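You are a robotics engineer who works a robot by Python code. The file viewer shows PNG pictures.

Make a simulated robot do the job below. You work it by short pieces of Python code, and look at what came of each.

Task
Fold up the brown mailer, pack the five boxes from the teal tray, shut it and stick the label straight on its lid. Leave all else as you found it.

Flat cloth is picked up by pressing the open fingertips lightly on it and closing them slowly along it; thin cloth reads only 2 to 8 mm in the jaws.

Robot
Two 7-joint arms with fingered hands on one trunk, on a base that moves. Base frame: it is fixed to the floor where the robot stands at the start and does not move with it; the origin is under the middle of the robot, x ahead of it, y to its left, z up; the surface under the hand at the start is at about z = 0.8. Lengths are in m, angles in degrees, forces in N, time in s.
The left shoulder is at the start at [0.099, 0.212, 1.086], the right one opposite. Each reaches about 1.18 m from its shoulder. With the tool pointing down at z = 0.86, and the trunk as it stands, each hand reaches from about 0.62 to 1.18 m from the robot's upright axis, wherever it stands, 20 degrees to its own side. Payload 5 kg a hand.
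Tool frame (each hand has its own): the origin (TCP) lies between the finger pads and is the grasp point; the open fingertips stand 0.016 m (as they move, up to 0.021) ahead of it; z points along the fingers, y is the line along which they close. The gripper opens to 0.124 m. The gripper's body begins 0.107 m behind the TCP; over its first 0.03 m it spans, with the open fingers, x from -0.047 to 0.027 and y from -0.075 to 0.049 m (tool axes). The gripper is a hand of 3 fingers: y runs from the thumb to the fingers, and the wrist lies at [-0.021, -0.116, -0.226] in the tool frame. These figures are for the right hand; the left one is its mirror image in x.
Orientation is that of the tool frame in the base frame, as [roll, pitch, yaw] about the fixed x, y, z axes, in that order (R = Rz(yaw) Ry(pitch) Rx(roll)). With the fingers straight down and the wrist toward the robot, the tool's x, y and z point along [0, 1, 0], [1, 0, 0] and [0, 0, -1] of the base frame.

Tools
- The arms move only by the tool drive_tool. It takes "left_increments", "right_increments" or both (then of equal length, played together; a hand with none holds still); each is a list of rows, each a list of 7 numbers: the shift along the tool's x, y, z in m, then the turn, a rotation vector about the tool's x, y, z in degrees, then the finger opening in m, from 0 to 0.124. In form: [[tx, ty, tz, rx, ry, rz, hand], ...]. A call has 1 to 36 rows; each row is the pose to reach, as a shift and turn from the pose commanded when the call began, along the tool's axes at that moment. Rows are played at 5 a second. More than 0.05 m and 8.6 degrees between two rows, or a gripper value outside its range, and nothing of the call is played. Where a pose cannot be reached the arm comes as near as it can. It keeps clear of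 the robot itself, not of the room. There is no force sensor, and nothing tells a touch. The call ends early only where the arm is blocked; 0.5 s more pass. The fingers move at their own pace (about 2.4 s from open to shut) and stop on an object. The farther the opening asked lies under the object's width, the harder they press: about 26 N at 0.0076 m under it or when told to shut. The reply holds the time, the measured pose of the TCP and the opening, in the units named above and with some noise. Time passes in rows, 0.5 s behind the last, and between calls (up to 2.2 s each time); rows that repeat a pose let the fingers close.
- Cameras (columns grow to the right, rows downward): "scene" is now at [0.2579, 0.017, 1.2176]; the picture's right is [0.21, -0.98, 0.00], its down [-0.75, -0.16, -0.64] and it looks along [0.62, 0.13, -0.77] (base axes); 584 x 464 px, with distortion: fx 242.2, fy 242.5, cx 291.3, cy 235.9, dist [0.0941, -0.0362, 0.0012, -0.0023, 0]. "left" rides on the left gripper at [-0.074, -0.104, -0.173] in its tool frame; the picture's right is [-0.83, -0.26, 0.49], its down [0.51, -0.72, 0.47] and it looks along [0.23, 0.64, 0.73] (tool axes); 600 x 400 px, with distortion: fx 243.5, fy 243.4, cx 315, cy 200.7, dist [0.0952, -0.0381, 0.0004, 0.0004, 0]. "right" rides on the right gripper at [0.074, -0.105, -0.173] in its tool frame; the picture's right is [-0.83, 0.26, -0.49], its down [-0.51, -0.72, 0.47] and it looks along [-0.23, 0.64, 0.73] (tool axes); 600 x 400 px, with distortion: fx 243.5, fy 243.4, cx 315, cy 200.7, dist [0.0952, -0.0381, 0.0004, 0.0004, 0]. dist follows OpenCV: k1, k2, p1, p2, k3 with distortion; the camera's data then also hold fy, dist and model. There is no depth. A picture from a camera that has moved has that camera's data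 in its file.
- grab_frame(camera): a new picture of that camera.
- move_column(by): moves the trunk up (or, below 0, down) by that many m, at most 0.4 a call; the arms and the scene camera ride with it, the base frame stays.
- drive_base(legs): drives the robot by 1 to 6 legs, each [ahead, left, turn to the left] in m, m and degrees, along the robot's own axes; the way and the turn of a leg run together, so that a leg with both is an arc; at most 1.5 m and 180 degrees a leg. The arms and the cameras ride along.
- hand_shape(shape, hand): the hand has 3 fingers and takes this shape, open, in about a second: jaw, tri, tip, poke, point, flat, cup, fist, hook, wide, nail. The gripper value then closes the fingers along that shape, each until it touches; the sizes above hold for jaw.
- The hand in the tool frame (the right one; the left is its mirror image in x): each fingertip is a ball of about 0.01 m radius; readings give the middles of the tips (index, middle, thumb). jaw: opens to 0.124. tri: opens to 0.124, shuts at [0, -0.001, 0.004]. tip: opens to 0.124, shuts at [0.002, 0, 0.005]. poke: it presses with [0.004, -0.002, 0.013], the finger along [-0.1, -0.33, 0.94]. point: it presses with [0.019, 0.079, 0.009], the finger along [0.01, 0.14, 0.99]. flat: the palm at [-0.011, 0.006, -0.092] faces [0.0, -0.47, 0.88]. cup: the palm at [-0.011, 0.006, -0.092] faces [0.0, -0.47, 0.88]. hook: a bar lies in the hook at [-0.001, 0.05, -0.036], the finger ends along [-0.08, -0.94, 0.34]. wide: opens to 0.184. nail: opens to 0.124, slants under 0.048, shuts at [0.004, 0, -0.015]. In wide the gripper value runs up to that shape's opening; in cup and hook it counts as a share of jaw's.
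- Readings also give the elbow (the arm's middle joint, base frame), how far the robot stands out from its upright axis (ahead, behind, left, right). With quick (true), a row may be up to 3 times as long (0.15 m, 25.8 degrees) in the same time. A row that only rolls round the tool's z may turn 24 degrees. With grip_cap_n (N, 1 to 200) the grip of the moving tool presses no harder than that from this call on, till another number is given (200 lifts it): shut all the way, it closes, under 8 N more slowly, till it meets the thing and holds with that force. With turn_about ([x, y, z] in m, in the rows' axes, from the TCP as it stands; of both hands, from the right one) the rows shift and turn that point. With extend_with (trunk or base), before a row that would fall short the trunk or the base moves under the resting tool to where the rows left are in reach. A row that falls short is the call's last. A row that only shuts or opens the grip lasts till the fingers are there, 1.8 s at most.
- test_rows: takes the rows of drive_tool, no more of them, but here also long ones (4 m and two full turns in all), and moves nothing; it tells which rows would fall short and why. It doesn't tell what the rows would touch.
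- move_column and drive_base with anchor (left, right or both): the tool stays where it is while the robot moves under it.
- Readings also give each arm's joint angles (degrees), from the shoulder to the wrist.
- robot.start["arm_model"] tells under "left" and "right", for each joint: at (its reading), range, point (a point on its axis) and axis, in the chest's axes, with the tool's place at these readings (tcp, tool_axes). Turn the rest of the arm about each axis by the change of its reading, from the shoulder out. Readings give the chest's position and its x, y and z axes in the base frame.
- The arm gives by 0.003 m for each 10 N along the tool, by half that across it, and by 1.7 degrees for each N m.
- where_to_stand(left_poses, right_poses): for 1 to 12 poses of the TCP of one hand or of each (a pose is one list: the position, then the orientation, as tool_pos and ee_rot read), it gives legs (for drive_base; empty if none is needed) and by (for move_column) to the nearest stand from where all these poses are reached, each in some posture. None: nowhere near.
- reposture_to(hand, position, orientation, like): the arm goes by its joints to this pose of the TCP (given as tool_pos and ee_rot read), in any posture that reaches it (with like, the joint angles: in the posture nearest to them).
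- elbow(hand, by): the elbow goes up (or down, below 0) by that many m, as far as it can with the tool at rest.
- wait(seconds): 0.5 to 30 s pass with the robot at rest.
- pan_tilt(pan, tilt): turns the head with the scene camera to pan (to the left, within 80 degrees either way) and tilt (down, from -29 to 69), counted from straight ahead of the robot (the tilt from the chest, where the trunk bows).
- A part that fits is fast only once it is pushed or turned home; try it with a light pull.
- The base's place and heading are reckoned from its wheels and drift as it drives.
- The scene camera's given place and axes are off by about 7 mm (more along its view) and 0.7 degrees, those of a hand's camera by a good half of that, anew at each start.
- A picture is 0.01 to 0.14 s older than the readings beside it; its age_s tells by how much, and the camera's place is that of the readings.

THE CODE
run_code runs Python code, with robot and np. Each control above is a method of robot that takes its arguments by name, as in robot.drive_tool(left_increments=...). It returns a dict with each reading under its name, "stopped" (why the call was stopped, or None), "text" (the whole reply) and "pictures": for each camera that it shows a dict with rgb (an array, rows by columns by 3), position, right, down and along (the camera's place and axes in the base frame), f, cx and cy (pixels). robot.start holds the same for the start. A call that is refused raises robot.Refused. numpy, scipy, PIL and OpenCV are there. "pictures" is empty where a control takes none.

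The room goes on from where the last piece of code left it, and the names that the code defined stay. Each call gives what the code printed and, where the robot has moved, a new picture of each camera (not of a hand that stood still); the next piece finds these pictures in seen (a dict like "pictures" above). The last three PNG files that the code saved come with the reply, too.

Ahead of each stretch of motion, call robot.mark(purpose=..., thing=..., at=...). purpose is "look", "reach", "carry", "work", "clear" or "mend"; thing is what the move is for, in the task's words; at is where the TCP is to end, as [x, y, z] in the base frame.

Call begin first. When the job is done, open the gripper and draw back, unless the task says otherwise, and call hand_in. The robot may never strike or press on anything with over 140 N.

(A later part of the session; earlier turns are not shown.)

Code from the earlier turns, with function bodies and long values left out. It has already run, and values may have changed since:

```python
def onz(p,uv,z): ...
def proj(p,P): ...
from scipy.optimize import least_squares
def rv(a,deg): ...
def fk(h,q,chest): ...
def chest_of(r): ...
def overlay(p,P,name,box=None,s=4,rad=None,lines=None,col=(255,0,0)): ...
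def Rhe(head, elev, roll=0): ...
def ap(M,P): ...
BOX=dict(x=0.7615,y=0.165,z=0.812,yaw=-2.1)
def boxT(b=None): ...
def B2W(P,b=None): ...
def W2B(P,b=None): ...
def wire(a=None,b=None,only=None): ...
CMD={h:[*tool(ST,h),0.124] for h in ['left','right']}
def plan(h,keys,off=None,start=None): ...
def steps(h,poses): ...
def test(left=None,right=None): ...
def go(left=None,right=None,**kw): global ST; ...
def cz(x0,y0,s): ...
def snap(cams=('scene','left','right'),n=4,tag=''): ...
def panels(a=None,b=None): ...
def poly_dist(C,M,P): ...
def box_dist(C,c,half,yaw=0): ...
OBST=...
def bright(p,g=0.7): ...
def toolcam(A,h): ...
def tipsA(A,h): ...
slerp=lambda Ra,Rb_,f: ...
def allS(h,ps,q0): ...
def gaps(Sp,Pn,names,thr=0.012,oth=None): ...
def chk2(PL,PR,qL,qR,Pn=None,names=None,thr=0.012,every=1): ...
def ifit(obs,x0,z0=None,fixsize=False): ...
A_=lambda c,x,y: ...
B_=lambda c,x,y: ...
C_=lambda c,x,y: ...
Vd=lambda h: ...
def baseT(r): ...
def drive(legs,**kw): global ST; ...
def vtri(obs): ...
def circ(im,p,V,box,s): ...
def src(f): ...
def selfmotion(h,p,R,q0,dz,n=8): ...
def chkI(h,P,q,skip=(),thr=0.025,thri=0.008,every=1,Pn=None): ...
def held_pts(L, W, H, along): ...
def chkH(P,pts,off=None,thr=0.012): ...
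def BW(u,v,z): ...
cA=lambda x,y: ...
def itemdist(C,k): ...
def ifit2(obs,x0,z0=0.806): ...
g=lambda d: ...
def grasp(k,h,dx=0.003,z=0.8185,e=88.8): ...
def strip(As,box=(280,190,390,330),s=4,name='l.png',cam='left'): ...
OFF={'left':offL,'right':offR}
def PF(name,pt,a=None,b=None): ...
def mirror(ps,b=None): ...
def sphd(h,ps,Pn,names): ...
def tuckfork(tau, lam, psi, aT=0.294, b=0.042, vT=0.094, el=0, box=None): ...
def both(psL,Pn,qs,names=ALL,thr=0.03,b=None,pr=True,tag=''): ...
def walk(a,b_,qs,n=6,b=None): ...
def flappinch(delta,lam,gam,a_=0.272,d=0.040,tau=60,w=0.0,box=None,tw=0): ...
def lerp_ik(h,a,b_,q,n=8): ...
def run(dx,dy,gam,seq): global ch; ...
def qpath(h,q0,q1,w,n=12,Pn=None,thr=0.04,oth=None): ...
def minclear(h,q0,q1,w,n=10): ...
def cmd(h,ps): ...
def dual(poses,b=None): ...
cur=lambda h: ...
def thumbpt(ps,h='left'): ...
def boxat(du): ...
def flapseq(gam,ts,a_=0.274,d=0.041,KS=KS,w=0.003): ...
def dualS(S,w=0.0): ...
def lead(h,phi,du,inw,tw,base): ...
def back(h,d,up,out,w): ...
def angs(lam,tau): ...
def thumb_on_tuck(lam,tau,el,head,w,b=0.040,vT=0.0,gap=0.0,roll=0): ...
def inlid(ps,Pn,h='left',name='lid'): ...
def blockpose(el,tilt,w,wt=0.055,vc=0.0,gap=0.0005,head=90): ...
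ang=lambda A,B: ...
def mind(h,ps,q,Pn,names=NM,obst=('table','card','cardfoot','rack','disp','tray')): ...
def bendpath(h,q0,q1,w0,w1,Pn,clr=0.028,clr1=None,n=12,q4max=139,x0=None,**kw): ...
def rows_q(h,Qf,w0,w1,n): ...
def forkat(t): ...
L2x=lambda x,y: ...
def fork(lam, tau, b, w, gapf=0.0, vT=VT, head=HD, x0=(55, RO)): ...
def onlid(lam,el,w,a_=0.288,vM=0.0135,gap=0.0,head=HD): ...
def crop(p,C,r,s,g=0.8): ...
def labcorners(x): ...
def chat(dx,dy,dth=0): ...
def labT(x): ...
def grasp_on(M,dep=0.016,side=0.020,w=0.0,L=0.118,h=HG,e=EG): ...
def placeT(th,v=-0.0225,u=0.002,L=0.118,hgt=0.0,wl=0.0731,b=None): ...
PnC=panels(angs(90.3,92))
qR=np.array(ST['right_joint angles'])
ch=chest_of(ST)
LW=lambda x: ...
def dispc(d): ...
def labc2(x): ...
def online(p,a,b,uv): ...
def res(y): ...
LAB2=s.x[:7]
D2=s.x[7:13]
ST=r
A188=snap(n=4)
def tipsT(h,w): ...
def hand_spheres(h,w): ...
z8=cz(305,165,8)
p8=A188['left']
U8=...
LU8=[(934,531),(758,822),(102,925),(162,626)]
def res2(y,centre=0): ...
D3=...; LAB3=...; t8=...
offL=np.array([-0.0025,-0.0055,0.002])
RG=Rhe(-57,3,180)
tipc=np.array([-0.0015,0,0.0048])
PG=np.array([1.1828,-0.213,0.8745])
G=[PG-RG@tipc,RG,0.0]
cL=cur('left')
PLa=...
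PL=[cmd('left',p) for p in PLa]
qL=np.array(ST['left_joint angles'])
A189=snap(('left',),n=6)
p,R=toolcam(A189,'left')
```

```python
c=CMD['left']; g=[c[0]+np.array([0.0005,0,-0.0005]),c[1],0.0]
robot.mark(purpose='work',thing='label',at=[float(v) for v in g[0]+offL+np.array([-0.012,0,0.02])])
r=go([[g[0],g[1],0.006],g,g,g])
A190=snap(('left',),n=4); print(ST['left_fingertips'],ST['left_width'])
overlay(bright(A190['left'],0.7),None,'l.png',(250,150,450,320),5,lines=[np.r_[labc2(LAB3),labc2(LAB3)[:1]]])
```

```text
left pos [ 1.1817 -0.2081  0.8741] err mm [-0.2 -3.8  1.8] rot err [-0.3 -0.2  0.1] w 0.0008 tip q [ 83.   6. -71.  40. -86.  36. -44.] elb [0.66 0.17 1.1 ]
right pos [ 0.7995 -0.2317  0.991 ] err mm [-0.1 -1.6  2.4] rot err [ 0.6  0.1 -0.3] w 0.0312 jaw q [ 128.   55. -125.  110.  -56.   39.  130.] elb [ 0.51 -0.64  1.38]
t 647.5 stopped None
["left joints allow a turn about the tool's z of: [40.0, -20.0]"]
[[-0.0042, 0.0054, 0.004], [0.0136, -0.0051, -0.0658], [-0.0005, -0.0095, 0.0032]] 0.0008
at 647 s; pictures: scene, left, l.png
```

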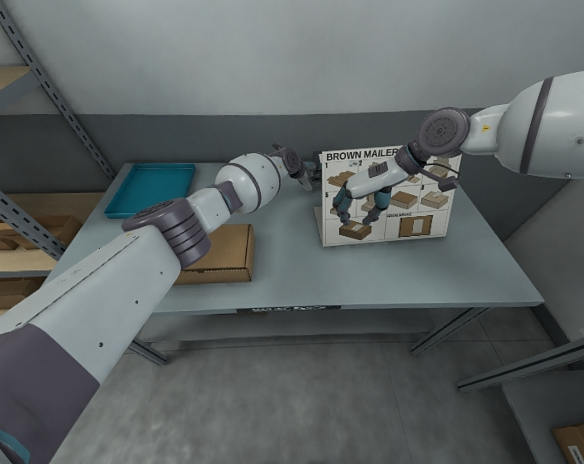

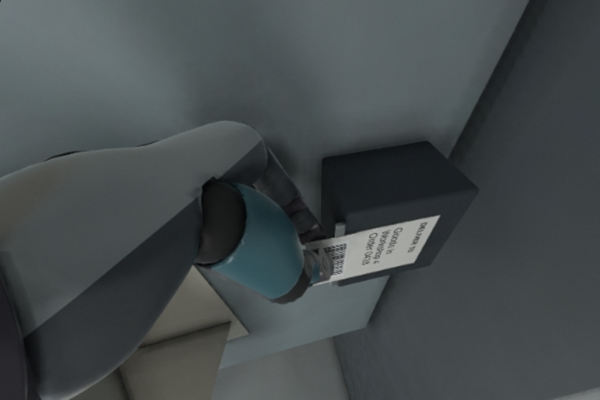

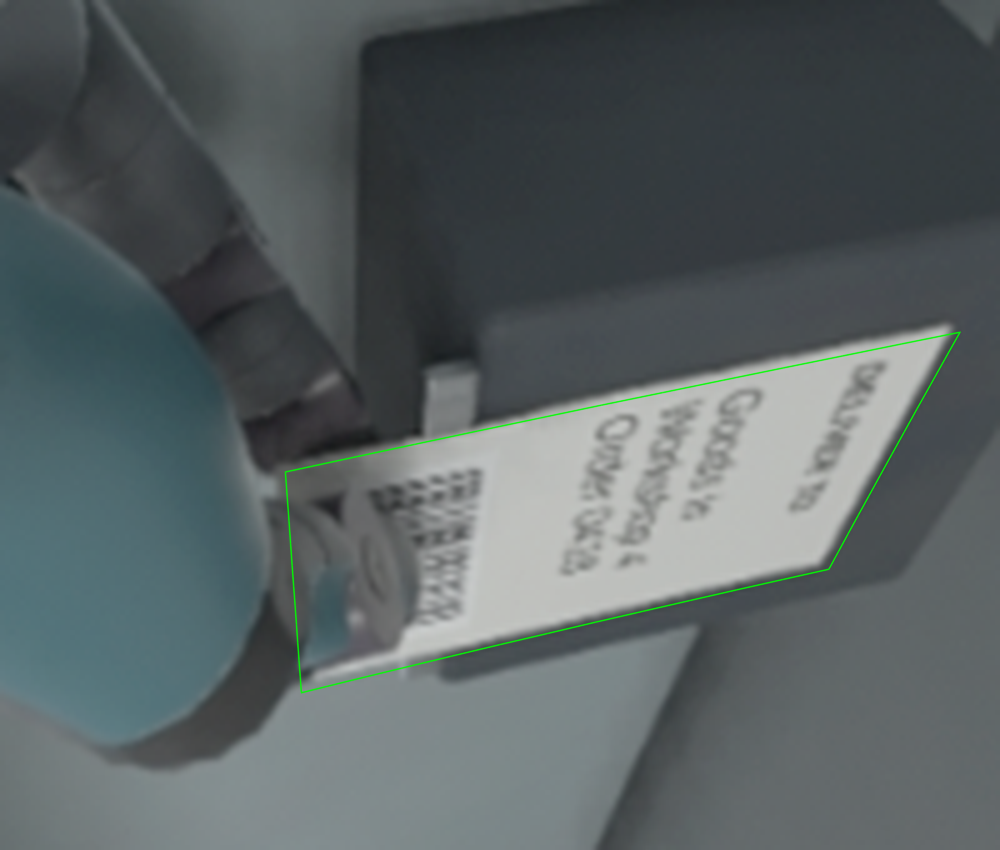

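```python
cL=cur('left'); ay=rv([0,0,1],3)@np.array([0,1,0]); ax_=rv([0,0,1],3)@np.array([1,0,0])
PLa=plan('left',[(3,cL[0]-ax_*0.005+np.array([0,0,0.010]),rv(ay,4)@cL[1],0.0),(4,cL[0]-ax_*0.016+np.array([0,0.004,0.034]),rv(ay,7)@cL[1],0.0)],start=cL)
PL=[cmd('left',p) for p in PLa]
chk2(PL,None,qL,qR,Pn=PnC,names=['lid'],thr=0.05,every=3)
r=go(PL); qL=np.array(ST['left_joint angles'])
A191=snap(('left','scene'),n=6); print(ST['left_fingertips'],ST['left_width'])
overlay(bright(A191['left'],0.7),None,'l.png',(250,110,480,320),5,lines=None)
```

```text
0 L [ 84   6 -72  41 -86  37 -41] 0.0 {'in-table': 25, 'in-disp': 13, 'in-bar': 5, 'mi-table': 23, 'mi-disp': 46, 'mi-bar': 37, 'th-disp': 18, 'th-bar': 11, 'pa-table': 39, 'wr-card': 49} R [ 128   55 -125  110  -57   39  130] 0.0 {}
3 L [ 85   7 -73  43 -86  40 -37] 0.0 {'in-table': 39, 'in-disp': 20, 'in-bar': 12, 'mi-table': 37, 'mi-bar': 44, 'th-disp': 29, 'th-bar': 23, 'wr-card': 45} R [ 128   55 -125  110  -57   39  130] 0.0 {}
6 L [ 86   9 -74  47 -87  42 -32] 0.0 {'in-disp': 36, 'in-bar': 29, 'th-disp': 49, 'th-bar': 44, 'wr-card': 45} R [ 128   55 -125  110  -57   39  130] 0.0 {}
left pos [ 1.1648 -0.2043  0.9076] err mm [-1.2 -3.2  1.3] rot err [ 0.2 -0.2 -0.1] w 0.0 tip q [ 86.   9. -74.  46. -87.  43. -33.] elb [0.67 0.2  1.12]
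right pos [ 0.7996 -0.2317  0.991 ] err mm [ 0.  -1.6  2.4] rot err [ 0.6  0.1 -0.3] w 0.0312 jaw q [ 128.   55. -125.  110.  -56.   39.  130.] elb [ 0.51 -0.64  1.38]
t 649.5 stopped None
["left joints allow a turn about the tool's z of: [50.0, -30.0]"]
[[-0.0038, 0.0061, 0.0049], [0.0124, -0.003, -0.0717], [0.0003, -0.0091, 0.0032]] 0.0
at 650 s; pictures: scene, left, l.png
```

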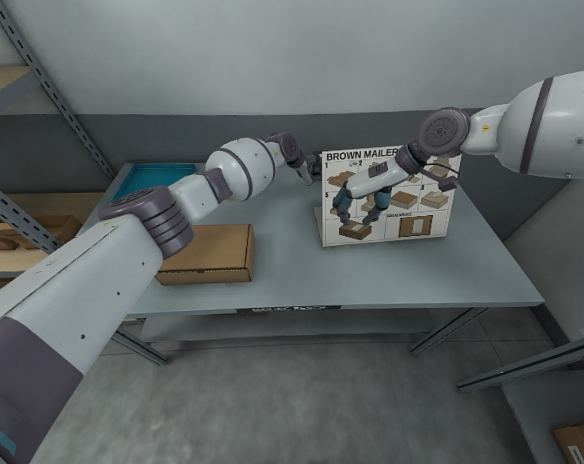

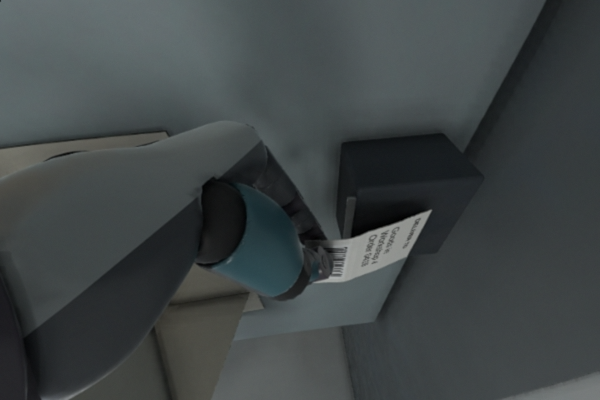

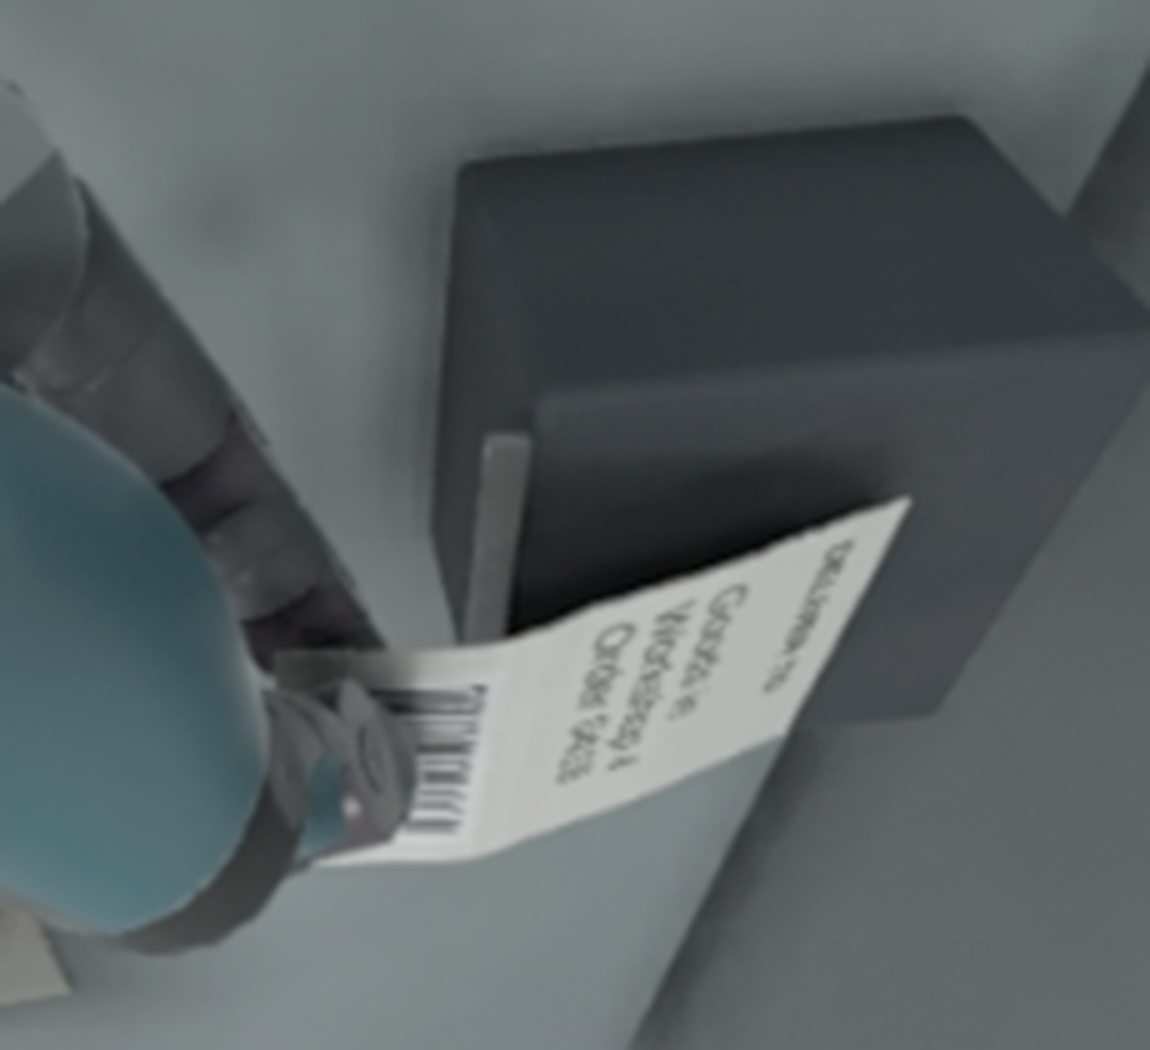

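```python
LL,LWd=0.117,0.079
def labshape(x,s1=None):
    # x: near-edge middle (3), yaw, pitch(down+), roll, bend1, bend2, s1
    R=rv([0,0,1],x[3])@rv([0,1,0],x[4])@rv([1,0,0],x[5]); s1=x[8]; s2=(LL-s1)/2
    c=[np.zeros(3)]; a=0
    for s,bn in ((s1,0),(s2,x[6]),(s2,x[7])):
        a+=bn; c.append(c[-1]+rv([0,1,0],a)@np.array([s,0,0]))
    c=np.array(c); y=np.array([0,LWd/2,0])
    return (c+y)@R.T+x[:3],(c-y)@R.T+x[:3]
def labwire(x):
    l,r_=labshape(x); return [np.r_[l,r_[::-1],l[:1]],np.array([l[1],r_[1]]),np.array([l[2],r_[2]])]
zz=cz(250,110,5); p=A191['left']; tp=tipsA(A191,'left'); pin=(tp[0]+tp[2])/2
def resL(x):
    l,r_=labshape(x); o=list((proj(p,np.array([l[0],l[1],r_[1],l[3],r_[3]]))-np.array([zz(275,652),zz(510,641),zz(480,858),zz(911,495),zz(790,732)])).ravel())
    o+=[online(p,r_[0],r_[1],zz(330,864)),online(p,l[1],l[2],zz(620,596)),online(p,l[2],l[3],zz(780,545)),online(p,r_[1],r_[2],zz(600,812)),online(p,r_[2],r_[3],zz(700,770))]
    n=np.cross(l[1]-l[0],l[0]-r_[0]); n/=np.linalg.norm(n); o+=[(pin-l[0])@n*500]
    return np.array(o)
s=least_squares(resL,[1.155,-0.228,0.91,3,0,0,15,0,0.039],x_scale=[1e-3]*3+[1]*5+[1e-3]); XL=s.x
print(XL.round(4),s.fun.round(1)); print((np.sqrt(np.diag(np.linalg.inv(s.jac.T@s.jac)))*0.4).round(4)); print(np.round(labshape(XL),4)); print(pin)
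overlay(bright(p,0.7),None,'l.png',(250,110,480,320),5,lines=labwire(XL))
```

```text
[ 1.1552 -0.2297  0.9024  2.3227 -3.5279  0.9022 18.7948  1.2098  0.0387] [-0.6  0.1  0.6 -0.4 -0.9  0.5  0.4 -0.1  0.4 -0.4 -0.9 -0.9  0.2  0.3  0.2  1.9]
[0.0003 0.0007 0.0005 0.2293 0.6719 0.2111 1.1577 1.3449 0.0004]
[[[ 1.1536 -0.1903  0.903 ]
  [ 1.1921 -0.1887  0.9054]
  [ 1.2299 -0.187   0.8951]
  [ 1.2674 -0.1852  0.884 ]]

 [[ 1.1568 -0.2692  0.9017]
  [ 1.1954 -0.2676  0.9041]
  [ 1.2332 -0.2659  0.8938]
  [ 1.2707 -0.2642  0.8827]]]
[ 1.1677 -0.2074  0.9073]
at 650 s; pictures: l.png
```

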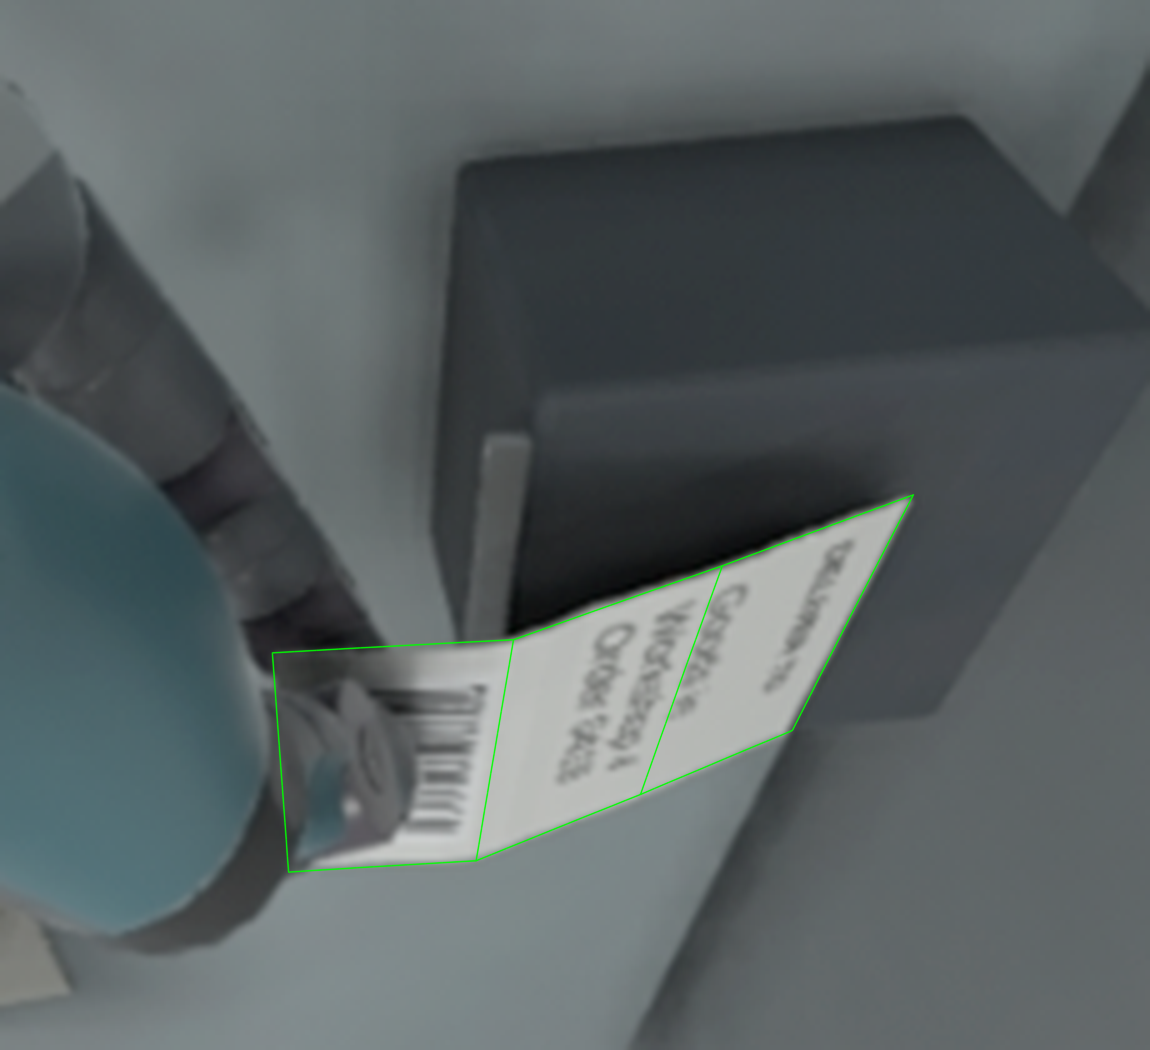

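```python
LL,LWd=0.115,0.0777
s=least_squares(resL,XL,x_scale=[1e-3]*3+[1]*5+[1e-3]); XL=s.x; print(XL.round(4),s.fun.round(1)[-1])
def T4(p,R): M=np.eye(4); M[:3,:3]=R; M[:3,3]=p; return M
def inhand(A,x):
    p,R=toolcam(A,'left'); return np.linalg.inv(T4(p,R))@T4(x[:3],rv([0,0,1],x[3])@rv([0,1,0],x[4])@rv([1,0,0],x[5]))
TH=inhand(A191,XL); S1=0.0383; S2=LL-S1; print(TH.round(3))
UF,VL=0.0595,-0.0225
def laypose(beta,phi,h=0.0,TH_=None,b=None,uF=None,v=None):
    TH_=TH if TH_ is None else TH_
    far=np.array([UF if uF is None else uF,VL if v is None else v,0.0728+h]); hg=far-rv([0,1,0],beta)@np.array([S2,0,0]); nr=hg-rv([0,1,0],phi)@np.array([S1,0,0])
    M=boxT(b)@T4(nr,rv([0,1,0],phi))@np.linalg.inv(TH_); return [M[:3,3],M[:3,:3],0.0],B2W(np.array([nr,hg,far]),b)
PnC=panels(angs(91.3,92))
q=np.array([94,73,-97,116,-77,42,-13.])
for be,ph in [(33,15),(25,20),(20,24),(15,30),(10,35),(8,40),(4,42),(2,47),(0,50)]:
    ps,c=laypose(be,ph); Sp,q,e=allS('left',ps,q)
    print(be,ph,q.round().astype(int),round(e,3),ps[0].round(3),fk('left',q,ch)[2][[3,5]].round(2).tolist(),gaps(Sp,PnC,['lid','F'],0.02))
```

```text
[ 1.1553 -0.2272  0.9036  2.48   -3.7499  0.8338 18.8886  1.1706  0.038 ] 1.3
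[[-0.848 -0.503  0.164  0.019]
 [-0.209  0.034 -0.977  0.003]
 [ 0.486 -0.863 -0.134  0.015]
 [ 0.     0.     0.     1.   ]]
33 15 [ 90  76 -95 113 -64  44 -31] 0.0 [0.777 0.193 0.927] [[0.37, 0.61, 1.25], [0.71, 0.37, 1.1]] {'in-lid': 13, 'in-F': 18, 'mi-F': 16}
25 20 [ 91  75 -95 112 -62  47 -29] 0.0 [0.772 0.193 0.919] [[0.38, 0.61, 1.25], [0.72, 0.37, 1.09]] {'in-lid': 10, 'in-F': 10, 'mi-lid': 20, 'mi-F': 14}
20 24 [ 91  74 -95 110 -60  51 -28] 0.0 [0.771 0.193 0.915] [[0.39, 0.61, 1.25], [0.73, 0.37, 1.09]] {'in-lid': 8, 'in-F': 7, 'mi-F': 14}
15 30 [ 92  72 -95 108 -57  56 -26] 0.0 [0.77  0.193 0.911] [[0.4, 0.6, 1.25], [0.75, 0.37, 1.09]] {'in-lid': 8, 'in-F': 6, 'mi-F': 16}
10 35 [ 92  71 -96 105 -55  60 -24] 0.0 [0.77  0.193 0.907] [[0.42, 0.6, 1.25], [0.77, 0.37, 1.09]] {'in-lid': 8, 'in-F': 5, 'mi-F': 17}
8 40 [ 93  69 -96 103 -52  64 -22] 0.0 [0.772 0.193 0.906] [[0.43, 0.59, 1.24], [0.78, 0.37, 1.09]] {'in-lid': 11, 'in-F': 8}
4 42 [ 93  68 -96 101 -51  65 -22] 0.0 [0.772 0.193 0.901] [[0.44, 0.59, 1.24], [0.79, 0.37, 1.08]] {'in-lid': 7, 'in-F': 5, 'mi-F': 18}
2 47 [ 93  66 -96  99 -49  69 -20] 0.0 [0.773 0.193 0.9  ] [[0.45, 0.58, 1.24], [0.81, 0.37, 1.08]] {'in-lid': 9, 'in-F': 8}
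0 50 [ 93  65 -96  97 -47  71 -19] 0.0 [0.775 0.193 0.899] [[0.46, 0.58, 1.24], [0.82, 0.37, 1.07]] {'in-lid': 7, 'in-F': 9, 'th-lid': 18}
at 650 s; pictures: none, as the robot has not moved
```

```python
HOV,_=laypose(33,15,h=0.022)
cL=cur('left'); cR=cur('right')
PLa=plan('left',[(4,np.array([1.125,-0.14,0.945]),slerp(cL[1],HOV[1],0.1),0.0),(7,np.array([0.985,0.03,0.99]),slerp(cL[1],HOV[1],0.4),0.0),(7,np.array([0.83,0.165,0.985]),slerp(cL[1],HOV[1],0.85),0.0),(6,HOV[0],HOV[1],0.0)],start=cL)
PINR=Rhe(80.3+BOX['yaw'],90,0)
RH=[B2W(np.array([0.088,VL-0.05,0.0731+0.05])),PINR,0.03]
PRa=[cR]*12+plan('right',[(7,np.array([0.86,-0.03,0.975]),None,0.03),(7,RH[0],PINR,0.03)],start=cR)
PL=[cmd('left',p) for p in PLa]; PR=[cmd('right',p) for p in PRa]
print(steps('left',PL),steps('right',PR))
q1,q2=chk2(PL,PR,qL,qR,Pn=PnC,names=['F','B','lid'],thr=0.06,every=2)
def labpts(ps,bend=19):
    M=T4(ps[0],ps[1])@TH; c=[np.zeros(3),np.array([S1,0,0])]+[np.array([S1,0,0])+rv([0,1,0],bend)@np.array([s,0,0]) for s in (S2/2,S2)]
    return ap(M,np.array([p+[0,y,0] for p in c for y in (-LWd/2,0,LWd/2)]))
q=qR.copy()
for i in range(0,26):
    P_=labpts(PLa[min(i,len(PLa)-1)]); SR,q,_=allS('right',PRa[i],q); Vv=np.vstack(list(SR.values()))
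    print(i,{n:round(OBST[n](P_).min()*1e3) for n in ('disp','card')},'lid',round(poly_dist(P_,*PnC['lid']).min()*1e3),'R',round((np.linalg.norm(P_[:,None]-Vv[:,:3],axis=-1)-Vv[:,3]).min()*1e3))
test(PL,PR)
```

```text
(np.float64(0.03486373195198948), np.float64(1.3855049219043203)) (np.float64(0.03344483998859625), np.float64(0.021282797612542183))
0 L [ 87  12 -74  51 -88  43 -29] 0.0 {'in-disp': 47, 'in-bar': 40, 'th-bar': 55, 'wr-card': 59} R [ 128   55 -125  110  -57   39  130] 0.0 {}
2 L [ 87  18 -75  60 -88  44 -25] 0.0 {} R [ 128   55 -125  110  -57   39  130] 0.0 {}
4 L [ 87  25 -75  69 -89  46 -21] 0.0 {} R [ 128   55 -125  110  -57   39  130] 0.0 {}
6 L [ 86  33 -75  79 -88  47 -18] 0.0 {} R [ 128   55 -125  110  -57   39  130] 0.0 {}
8 L [ 86  41 -74  88 -87  48 -16] 0.0 {} R [ 128   55 -125  110  -57   39  130] 0.0 {}
10 L [ 84  48 -73  95 -84  49 -16] 0.0 {} R [ 128   55 -125  110  -57   39  130] 0.0 {}
12 L [ 82  56 -72 101 -81  50 -17] 0.0 {} R [ 128   51 -125  109  -57   37  133] 0.0 {}
14 L [ 80  63 -72 107 -76  51 -19] 0.0 {} R [ 127   44 -124  106  -57   34  137] 0.0 {}
16 L [ 78  69 -71 110 -73  52 -21] 0.0 {} R [ 126   37 -124  103  -57   31  141] 0.0 {}
18 L [ 77  73 -71 113 -70  52 -23] 0.0 {} R [ 124   30 -123   99  -57   30  144] 0.0 {}
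20 L [ 76  75 -72 114 -69  51 -25] 0.0 {'in-lid': 58} R [ 123   25 -122   94  -57   29  146] 0.0 {}
22 L [ 74  76 -72 115 -68  50 -26] 0.0 {'in-F': 46, 'in-lid': 44, 'mi-F': 46, 'mi-lid': 50} R [ 120   19 -121   90  -58   29  147] 0.0 {}
24 L [ 73  76 -73 115 -68  49 -27] 0.0 {'in-F': 36, 'in-lid': 35, 'mi-F': 38, 'mi-lid': 42, 'pa-F': 55, 'pa-lid': 59} R [ 118   15 -119   84  -59   29  148] 0.0 {'in-B': 44, 'in-lid': 44, 'mi-B': 48, 'mi-lid': 48, 'th-B': 45, 'th-lid': 45}
25 L [ 73  76 -73 115 -68  49 -27] 0.0 {'in-F': 36, 'in-lid': 35, 'mi-F': 38, 'mi-lid': 42, 'pa-F': 55, 'pa-lid': 59} R [ 116   13 -119   82  -59   30  149] 0.0 {'in-B': 35, 'in-lid': 35, 'mi-B': 41, 'mi-lid': 41, 'th-B': 35, 'th-lid': 35}
0 {'disp': 24, 'card': 190} lid 358 R 325
1 {'disp': 33, 'card': 179} lid 342 R 315
2 {'disp': 41, 'card': 167} lid 324 R 303
3 {'disp': 49, 'card': 154} lid 305 R 291
4 {'disp': 56, 'card': 139} lid 283 R 276
5 {'disp': 67, 'card': 121} lid 258 R 259
6 {'disp': 88, 'card': 103} lid 232 R 241
7 {'disp': 116, 'card': 90} lid 206 R 225
8 {'disp': 146, 'card': 90} lid 181 R 213
9 {'disp': 176, 'card': 102} lid 160 R 205
10 {'disp': 204, 'card': 120} lid 142 R 203
11 {'disp': 233, 'card': 142} lid 127 R 204
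12 {'disp': 265, 'card': 167} lid 118 R 178
13 {'disp': 297, 'card': 191} lid 113 R 156
14 {'disp': 329, 'card': 214} lid 104 R 139
15 {'disp': 357, 'card': 234} lid 92 R 127
16 {'disp': 382, 'card': 250} lid 79 R 118
17 {'disp': 399, 'card': 261} lid 68 R 104
18 {'disp': 413, 'card': 269} lid 60 R 93
19 {'disp': 425, 'card': 276} lid 53 R 81
20 {'disp': 436, 'card': 283} lid 46 R 70
21 {'disp': 444, 'card': 288} lid 38 R 59
22 {'disp': 451, 'card': 292} lid 30 R 51
23 {'disp': 454, 'card': 293} lid 21 R 41
24 {'disp': 454, 'card': 293} lid 21 R 30
25 {'disp': 454, 'card': 293} lid 21 R 28
left 26 rows, max step [0.035 1.386]
right 26 rows, max step [0.033 0.021]
every row is in reach
left fingertips at the last pose, as now bent (base frame): [[0.781, 0.193, 0.938], [0.738, 0.249, 0.972], [0.784, 0.192, 0.953]]
right fingertips at the last pose, as now bent (base frame): [[0.895, 0.15, 0.924], [0.919, 0.148, 0.924], [0.896, 0.1, 0.925]]
at 650 s; pictures: scene
```

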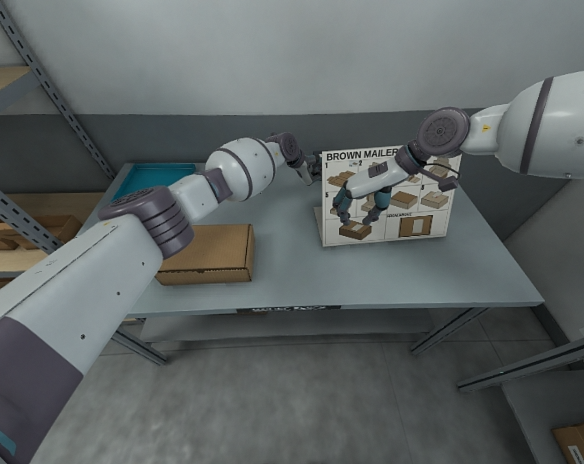

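```python
HOV,_=laypose(33,15,h=0.035)
PLa=plan('left',[(4,np.array([1.125,-0.14,0.945]),slerp(cL[1],HOV[1],0.1),0.0),(7,np.array([0.985,0.03,0.995]),slerp(cL[1],HOV[1],0.4),0.0),(7,np.array([0.83,0.165,0.99]),slerp(cL[1],HOV[1],0.85),0.0),(6,HOV[0],HOV[1],0.0)],start=cL)
RH=[B2W(np.array([0.088,VL-0.06,0.0731+0.055])),PINR,0.03]
PRa=[cR]*12+plan('right',[(7,np.array([0.86,-0.04,0.975]),None,0.03),(7,RH[0],PINR,0.03)],start=cR)
PL=[cmd('left',p) for p in PLa]; PR=[cmd('right',p) for p in PRa]
robot.mark(purpose='carry',thing='label',at=[float(v) for v in laypose(4,42)[0][0]])
r=go(PL,PR)
qL=np.array(ST['left_joint angles']); qR=np.array(ST['right_joint angles']); ch=chest_of(ST)
A192=snap(n=6); print(ST['left_fingertips'],ST['left_width'])
for h in ('left','right'):
    p,R=toolcam(A192,h); print(h,((p-CMD[h][0])*1e3).round(1),round(ang(R,CMD[h][1]),2))
overlay(bright(A192['left'],0.75),None,'l.png',None,2,lines=None); overlay(bright(A192['right'],0.75),None,'r.png',None,2,lines=None); overlay(bright(A192['scene'],0.9),None,'s.png',(140,190,280,300),8,lines=None)
```

```text
left pos [0.778  0.1967 0.9599] err mm [-1.2 -1.9  0.4] rot err [-0.  -0.1 -0.2] w 0.0 tip q [ 73.  77. -70. 115. -68.  51. -27.] elb [0.35 0.62 1.23]
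right pos [0.9008 0.1162 0.9316] err mm [ 3.2 -0.4  2.3] rot err [ 0.4  0.2 -0.4] w 0.0312 jaw q [ 118.   13. -120.   82.  -55.   29.  146.] elb [ 0.7  -0.35  1.35]
t 655.3 stopped None
["left joints allow a turn about the tool's z of: [70.0, -270.0]", "right joints allow a turn about the tool's z of: [20.0, -330.0]"]
[[-0.0038, 0.0061, 0.0049], [0.0124, -0.003, -0.0717], [0.0003, -0.0091, 0.0032]] 0.0
left [-3.  -3.1  0.5] 0.2
right [ 3.1 -1.4  3. ] 0.71
at 655 s; pictures: scene, right, left, l.png, r.png, s.png
```

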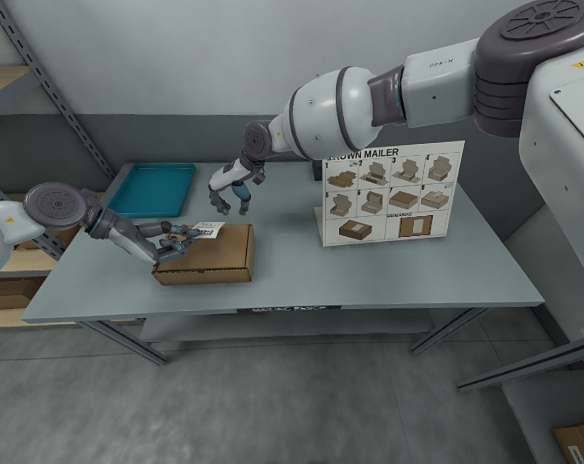

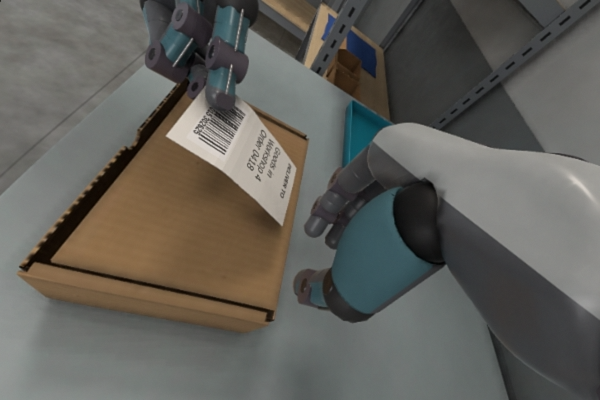

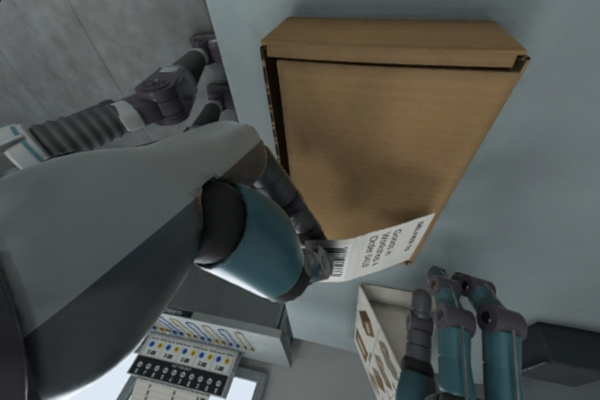

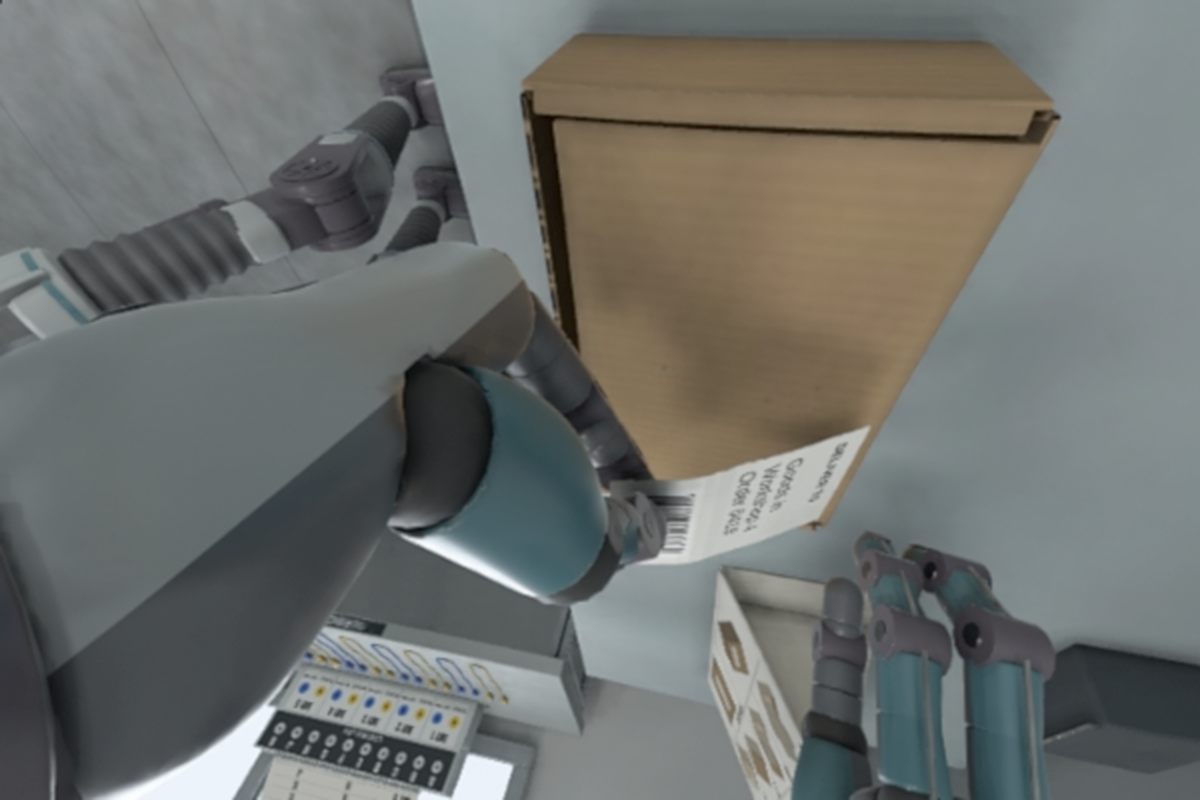

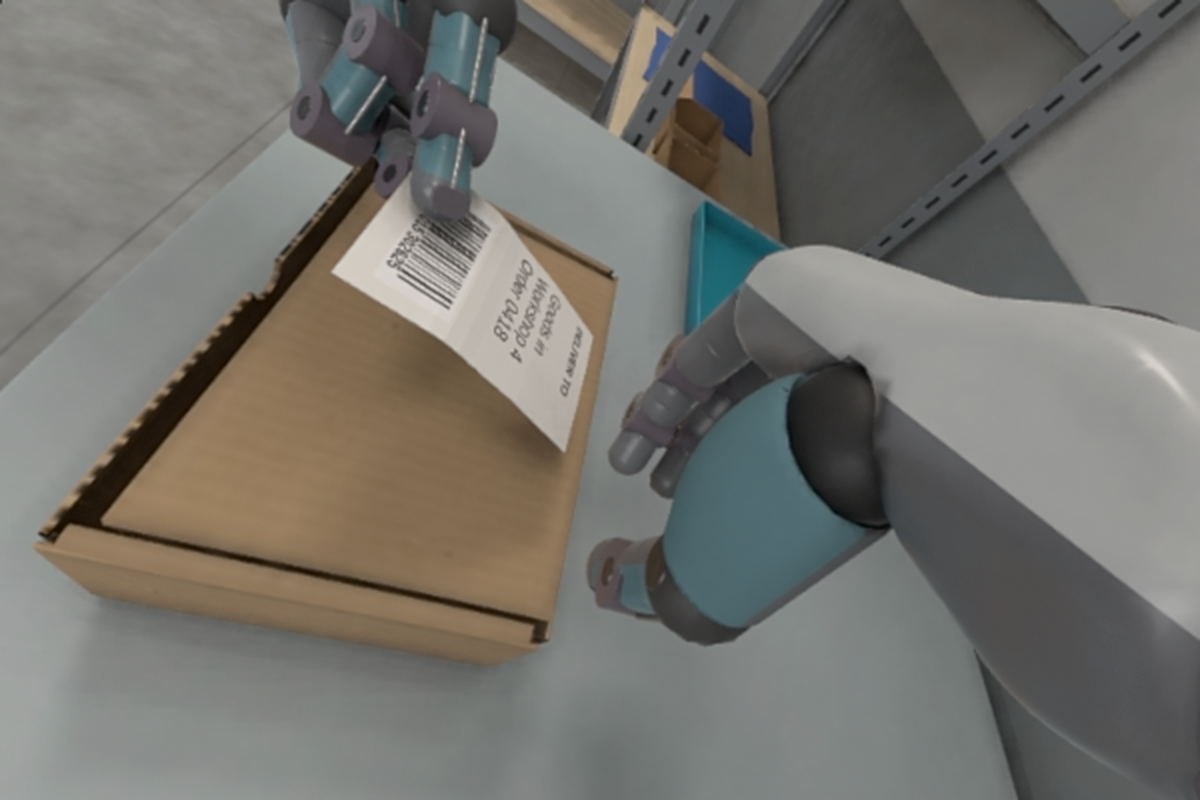

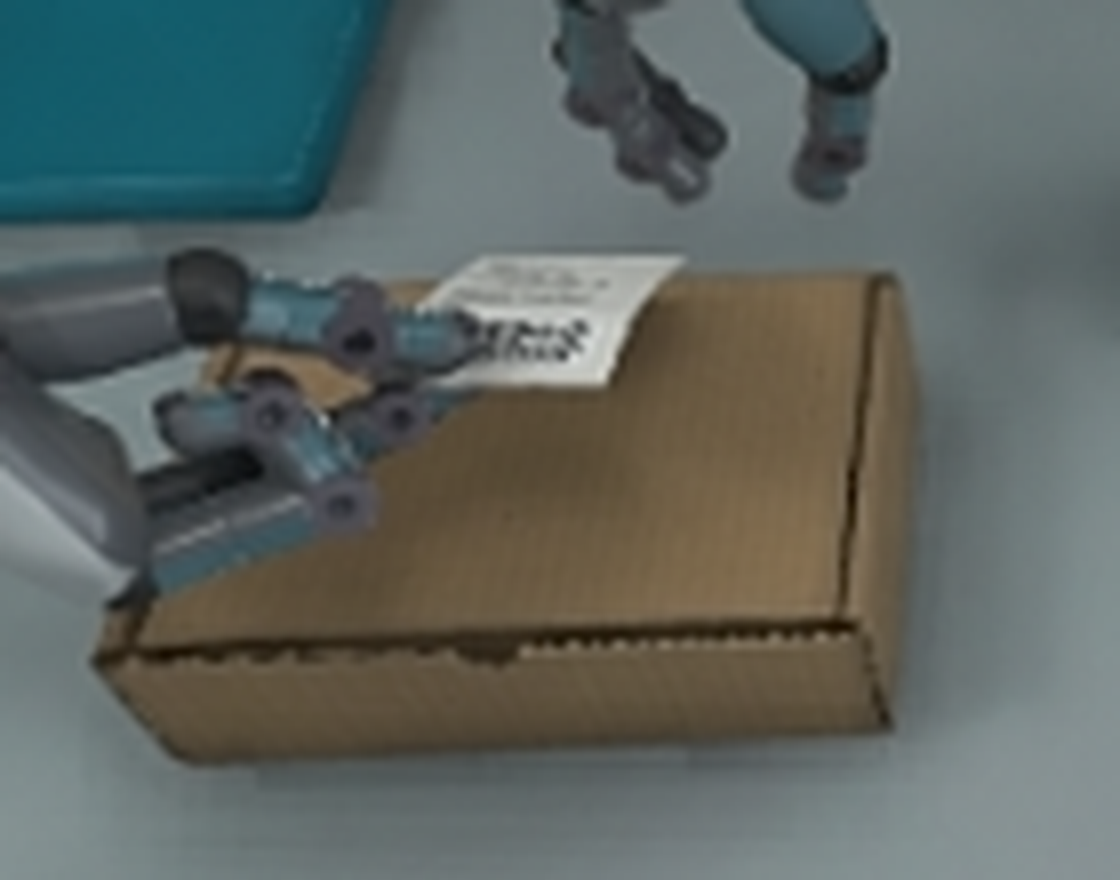

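```python
pl,pr,psn=A192['left'],A192['right'],A192['scene']; zs=cz(140,190,8); o_=-0.0027
BO=[(0,'lid',(0.315,0.118,o_),L2x(555,121)),(0,'lid',(0.155,0.118,o_),L2x(1040,143)),(0,'lid',((0.315,0.1,o_),(0.315,-0.1,o_)),L2x(578,340)),
(0,'B',((0.155,0.12,o_),(0.155,-0.12,o_)),L2x(1004,215)),(0,'B',((0.155,0.12,o_),(0.155,-0.12,o_)),L2x(900,395)),(0,'B',((0.155,0.12,o_),(0.155,-0.12,o_)),L2x(835,507)),
(0,'floor',((-0.08,0.131,o_),(0.08,0.131,o_)),L2x(600,35)),(0,'floor',((-0.08,0.131,o_),(0.08,0.131,o_)),L2x(970,42)),
(1,'lid',(0.315,-0.118,o_),L2x(103,524)),(1,'lid',((0.315,0.1,o_),(0.315,-0.1,o_)),L2x(200,398)),(1,'lid',((0.315,0.1,o_),(0.315,-0.1,o_)),L2x(330,232)),(1,'lid',(0.155,-0.118,o_),L2x(549,622)),
(1,'B',((0.155,0.12,o_),(0.155,-0.12,o_)),L2x(571,530)),(1,'B',((0.155,0.12,o_),(0.155,-0.12,o_)),L2x(613,300)),
(1,'floor',((-0.08,-0.131,o_),(0.08,-0.131,o_)),L2x(110,598)),(1,'floor',((-0.08,-0.131,o_),(0.08,-0.131,o_)),L2x(470,663)),
(2,'lid',(0.315,-0.118,o_),zs(838,618)),(2,'lid',(0.315,0.118,o_),zs(137,645)),(2,'B',((0.155,0.12,o_),(0.155,-0.12,o_)),zs(800,273))]
LO=[(0,0,3,L2x(870,427)),(0,1,3,L2x(817,518)),(0,0,1,L2x(690,479)),(0,1,1,L2x(690,563)),(0,0,0,L2x(610,483)),
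(1,1,0,L2x(333,272)),(1,1,1,L2x(447,345)),(1,1,3,L2x(564,452)),(1,0,3,L2x(592,334)),(1,0,1,L2x(503,215)),
(2,0,3,zs(480,255)),(2,1,3,zs(688,257)),(2,1,0,zs(607,386))]
def jointfit(pics,BO,LO,x0,extra=None):
    def un(y):
        b=dict(BOX); b['x']=y[0]; b['y']=y[1]; b['yaw']=y[2]; return b,angs(y[3],92),y[4:13],y[13:22].reshape(3,3),y[22:24]
    def rs(y):
        global LL,LWd
        b,a,x,t,sz=un(y); LL,LWd=sz; Pn=panels(a,b); o=[]
        for c,pn,k,uv in BO:
            X=ap(Pn[pn][0],np.array(k,float))+t[c]
            o+=list(proj(pics[c],X)[0]-uv) if X.ndim==1 else [online(pics[c],X[0],X[1],uv)]
        lr=labshape(x)
        for c,sd_,k,uv in LO: o+=list(proj(pics[c],lr[sd_][k]+t[c])[0]-uv)
        o+=list((t/np.array([[0.002],[0.002],[0.005]])).ravel()*0.6)+[x[7]*0.5,(sz[0]-0.115)*300,(sz[1]-0.078)*300]
        if extra: o+=extra(b,a,x)
        return np.array(o)
    s=least_squares(rs,np.r_[BOX['x'],BOX['y'],BOX['yaw'],91.3,x0,np.zeros(9),0.115,0.078],x_scale=[1e-3,1e-3,1,1]+[1e-3]*3+[1]*5+[1e-3]*12,loss='soft_l1')
    rs(s.x); sd=np.sqrt(np.diag(np.linalg.inv(s.jac.T@s.jac)))*0.6
    print('box',s.x[:4].round(4),sd[:4].round(4)); print('lab',s.x[4:13].round(4),sd[4:13].round(4)); print('t',(s.x[13:22]*1e3).round(1),'size',s.x[22:].round(4)); print(s.fun.round(1))
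    return un(s.x)
b,a,XL2,tt,sz=jointfit([pl,pr,psn],BO,LO,[0.77,0.17,0.96,1.4,15,0,18,0,0.038])
print(W2B(np.vstack(labshape(XL2)),b).round(4))
Wl=labwire(XL2)+wire(a,b,only=['lid','F','B'])
overlay(bright(pl,0.75),None,'l.png',(240,0,560,300),4,lines=[w+tt[0] for w in Wl]); overlay(bright(pr,0.75),None,'r.png',(0,60,330,350),4,lines=[w+tt[1] for w in Wl])
```

```text
box [ 0.8072  0.1934  1.2213 90.9147] [0.0017 0.0014 0.1211 0.5003]
lab [ 0.7688  0.1763  0.964   0.4381 15.7091  0.495  16.6572 -0.      0.0376] [0.0017 0.0015 0.001  0.2465 1.0357 0.3563 1.4064 1.2    0.0005]
t [-1.6 -0.7 -0.9  2.   0.7  0.9 -1.8 -0.2  0.7] size [0.1137 0.0768]
[-0.4  0.1 -0.1  1.2  1.1 -0.5 -0.5  0.4  1.5  1.7 -0.4 -0.4  0.6  1.3  0.9 -1.  -0.5  0.3 -1.4 -1.  -0.1 -0.1 -0.1 -0.1 -0.4 -0.2 -0.5  0.5 -0.1  7.8 -0.3
 -0.6  0.8 -0.3  0.4 -0.3  0.7 -1.4 -1.4  0.2 -0.5  0.4 -0.3  0.4  1.4  0.   0.5  0.   0.1  0.1 -0.9 -0.5 -0.2 -0.3  0.6  0.2  0.3 -0.2 -0.   0.1 -0.  -0.4
 -0.4]
[[-0.0382  0.0221  0.1616]
 [-0.002   0.0217  0.1514]
 [ 0.0301  0.0213  0.1311]
 [ 0.0623  0.021   0.1107]
 [-0.0394 -0.0546  0.161 ]
 [-0.0032 -0.0551  0.1508]
 [ 0.0289 -0.0555  0.1304]
 [ 0.061  -0.0558  0.1101]]
at 655 s; pictures: l.png, r.png
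```

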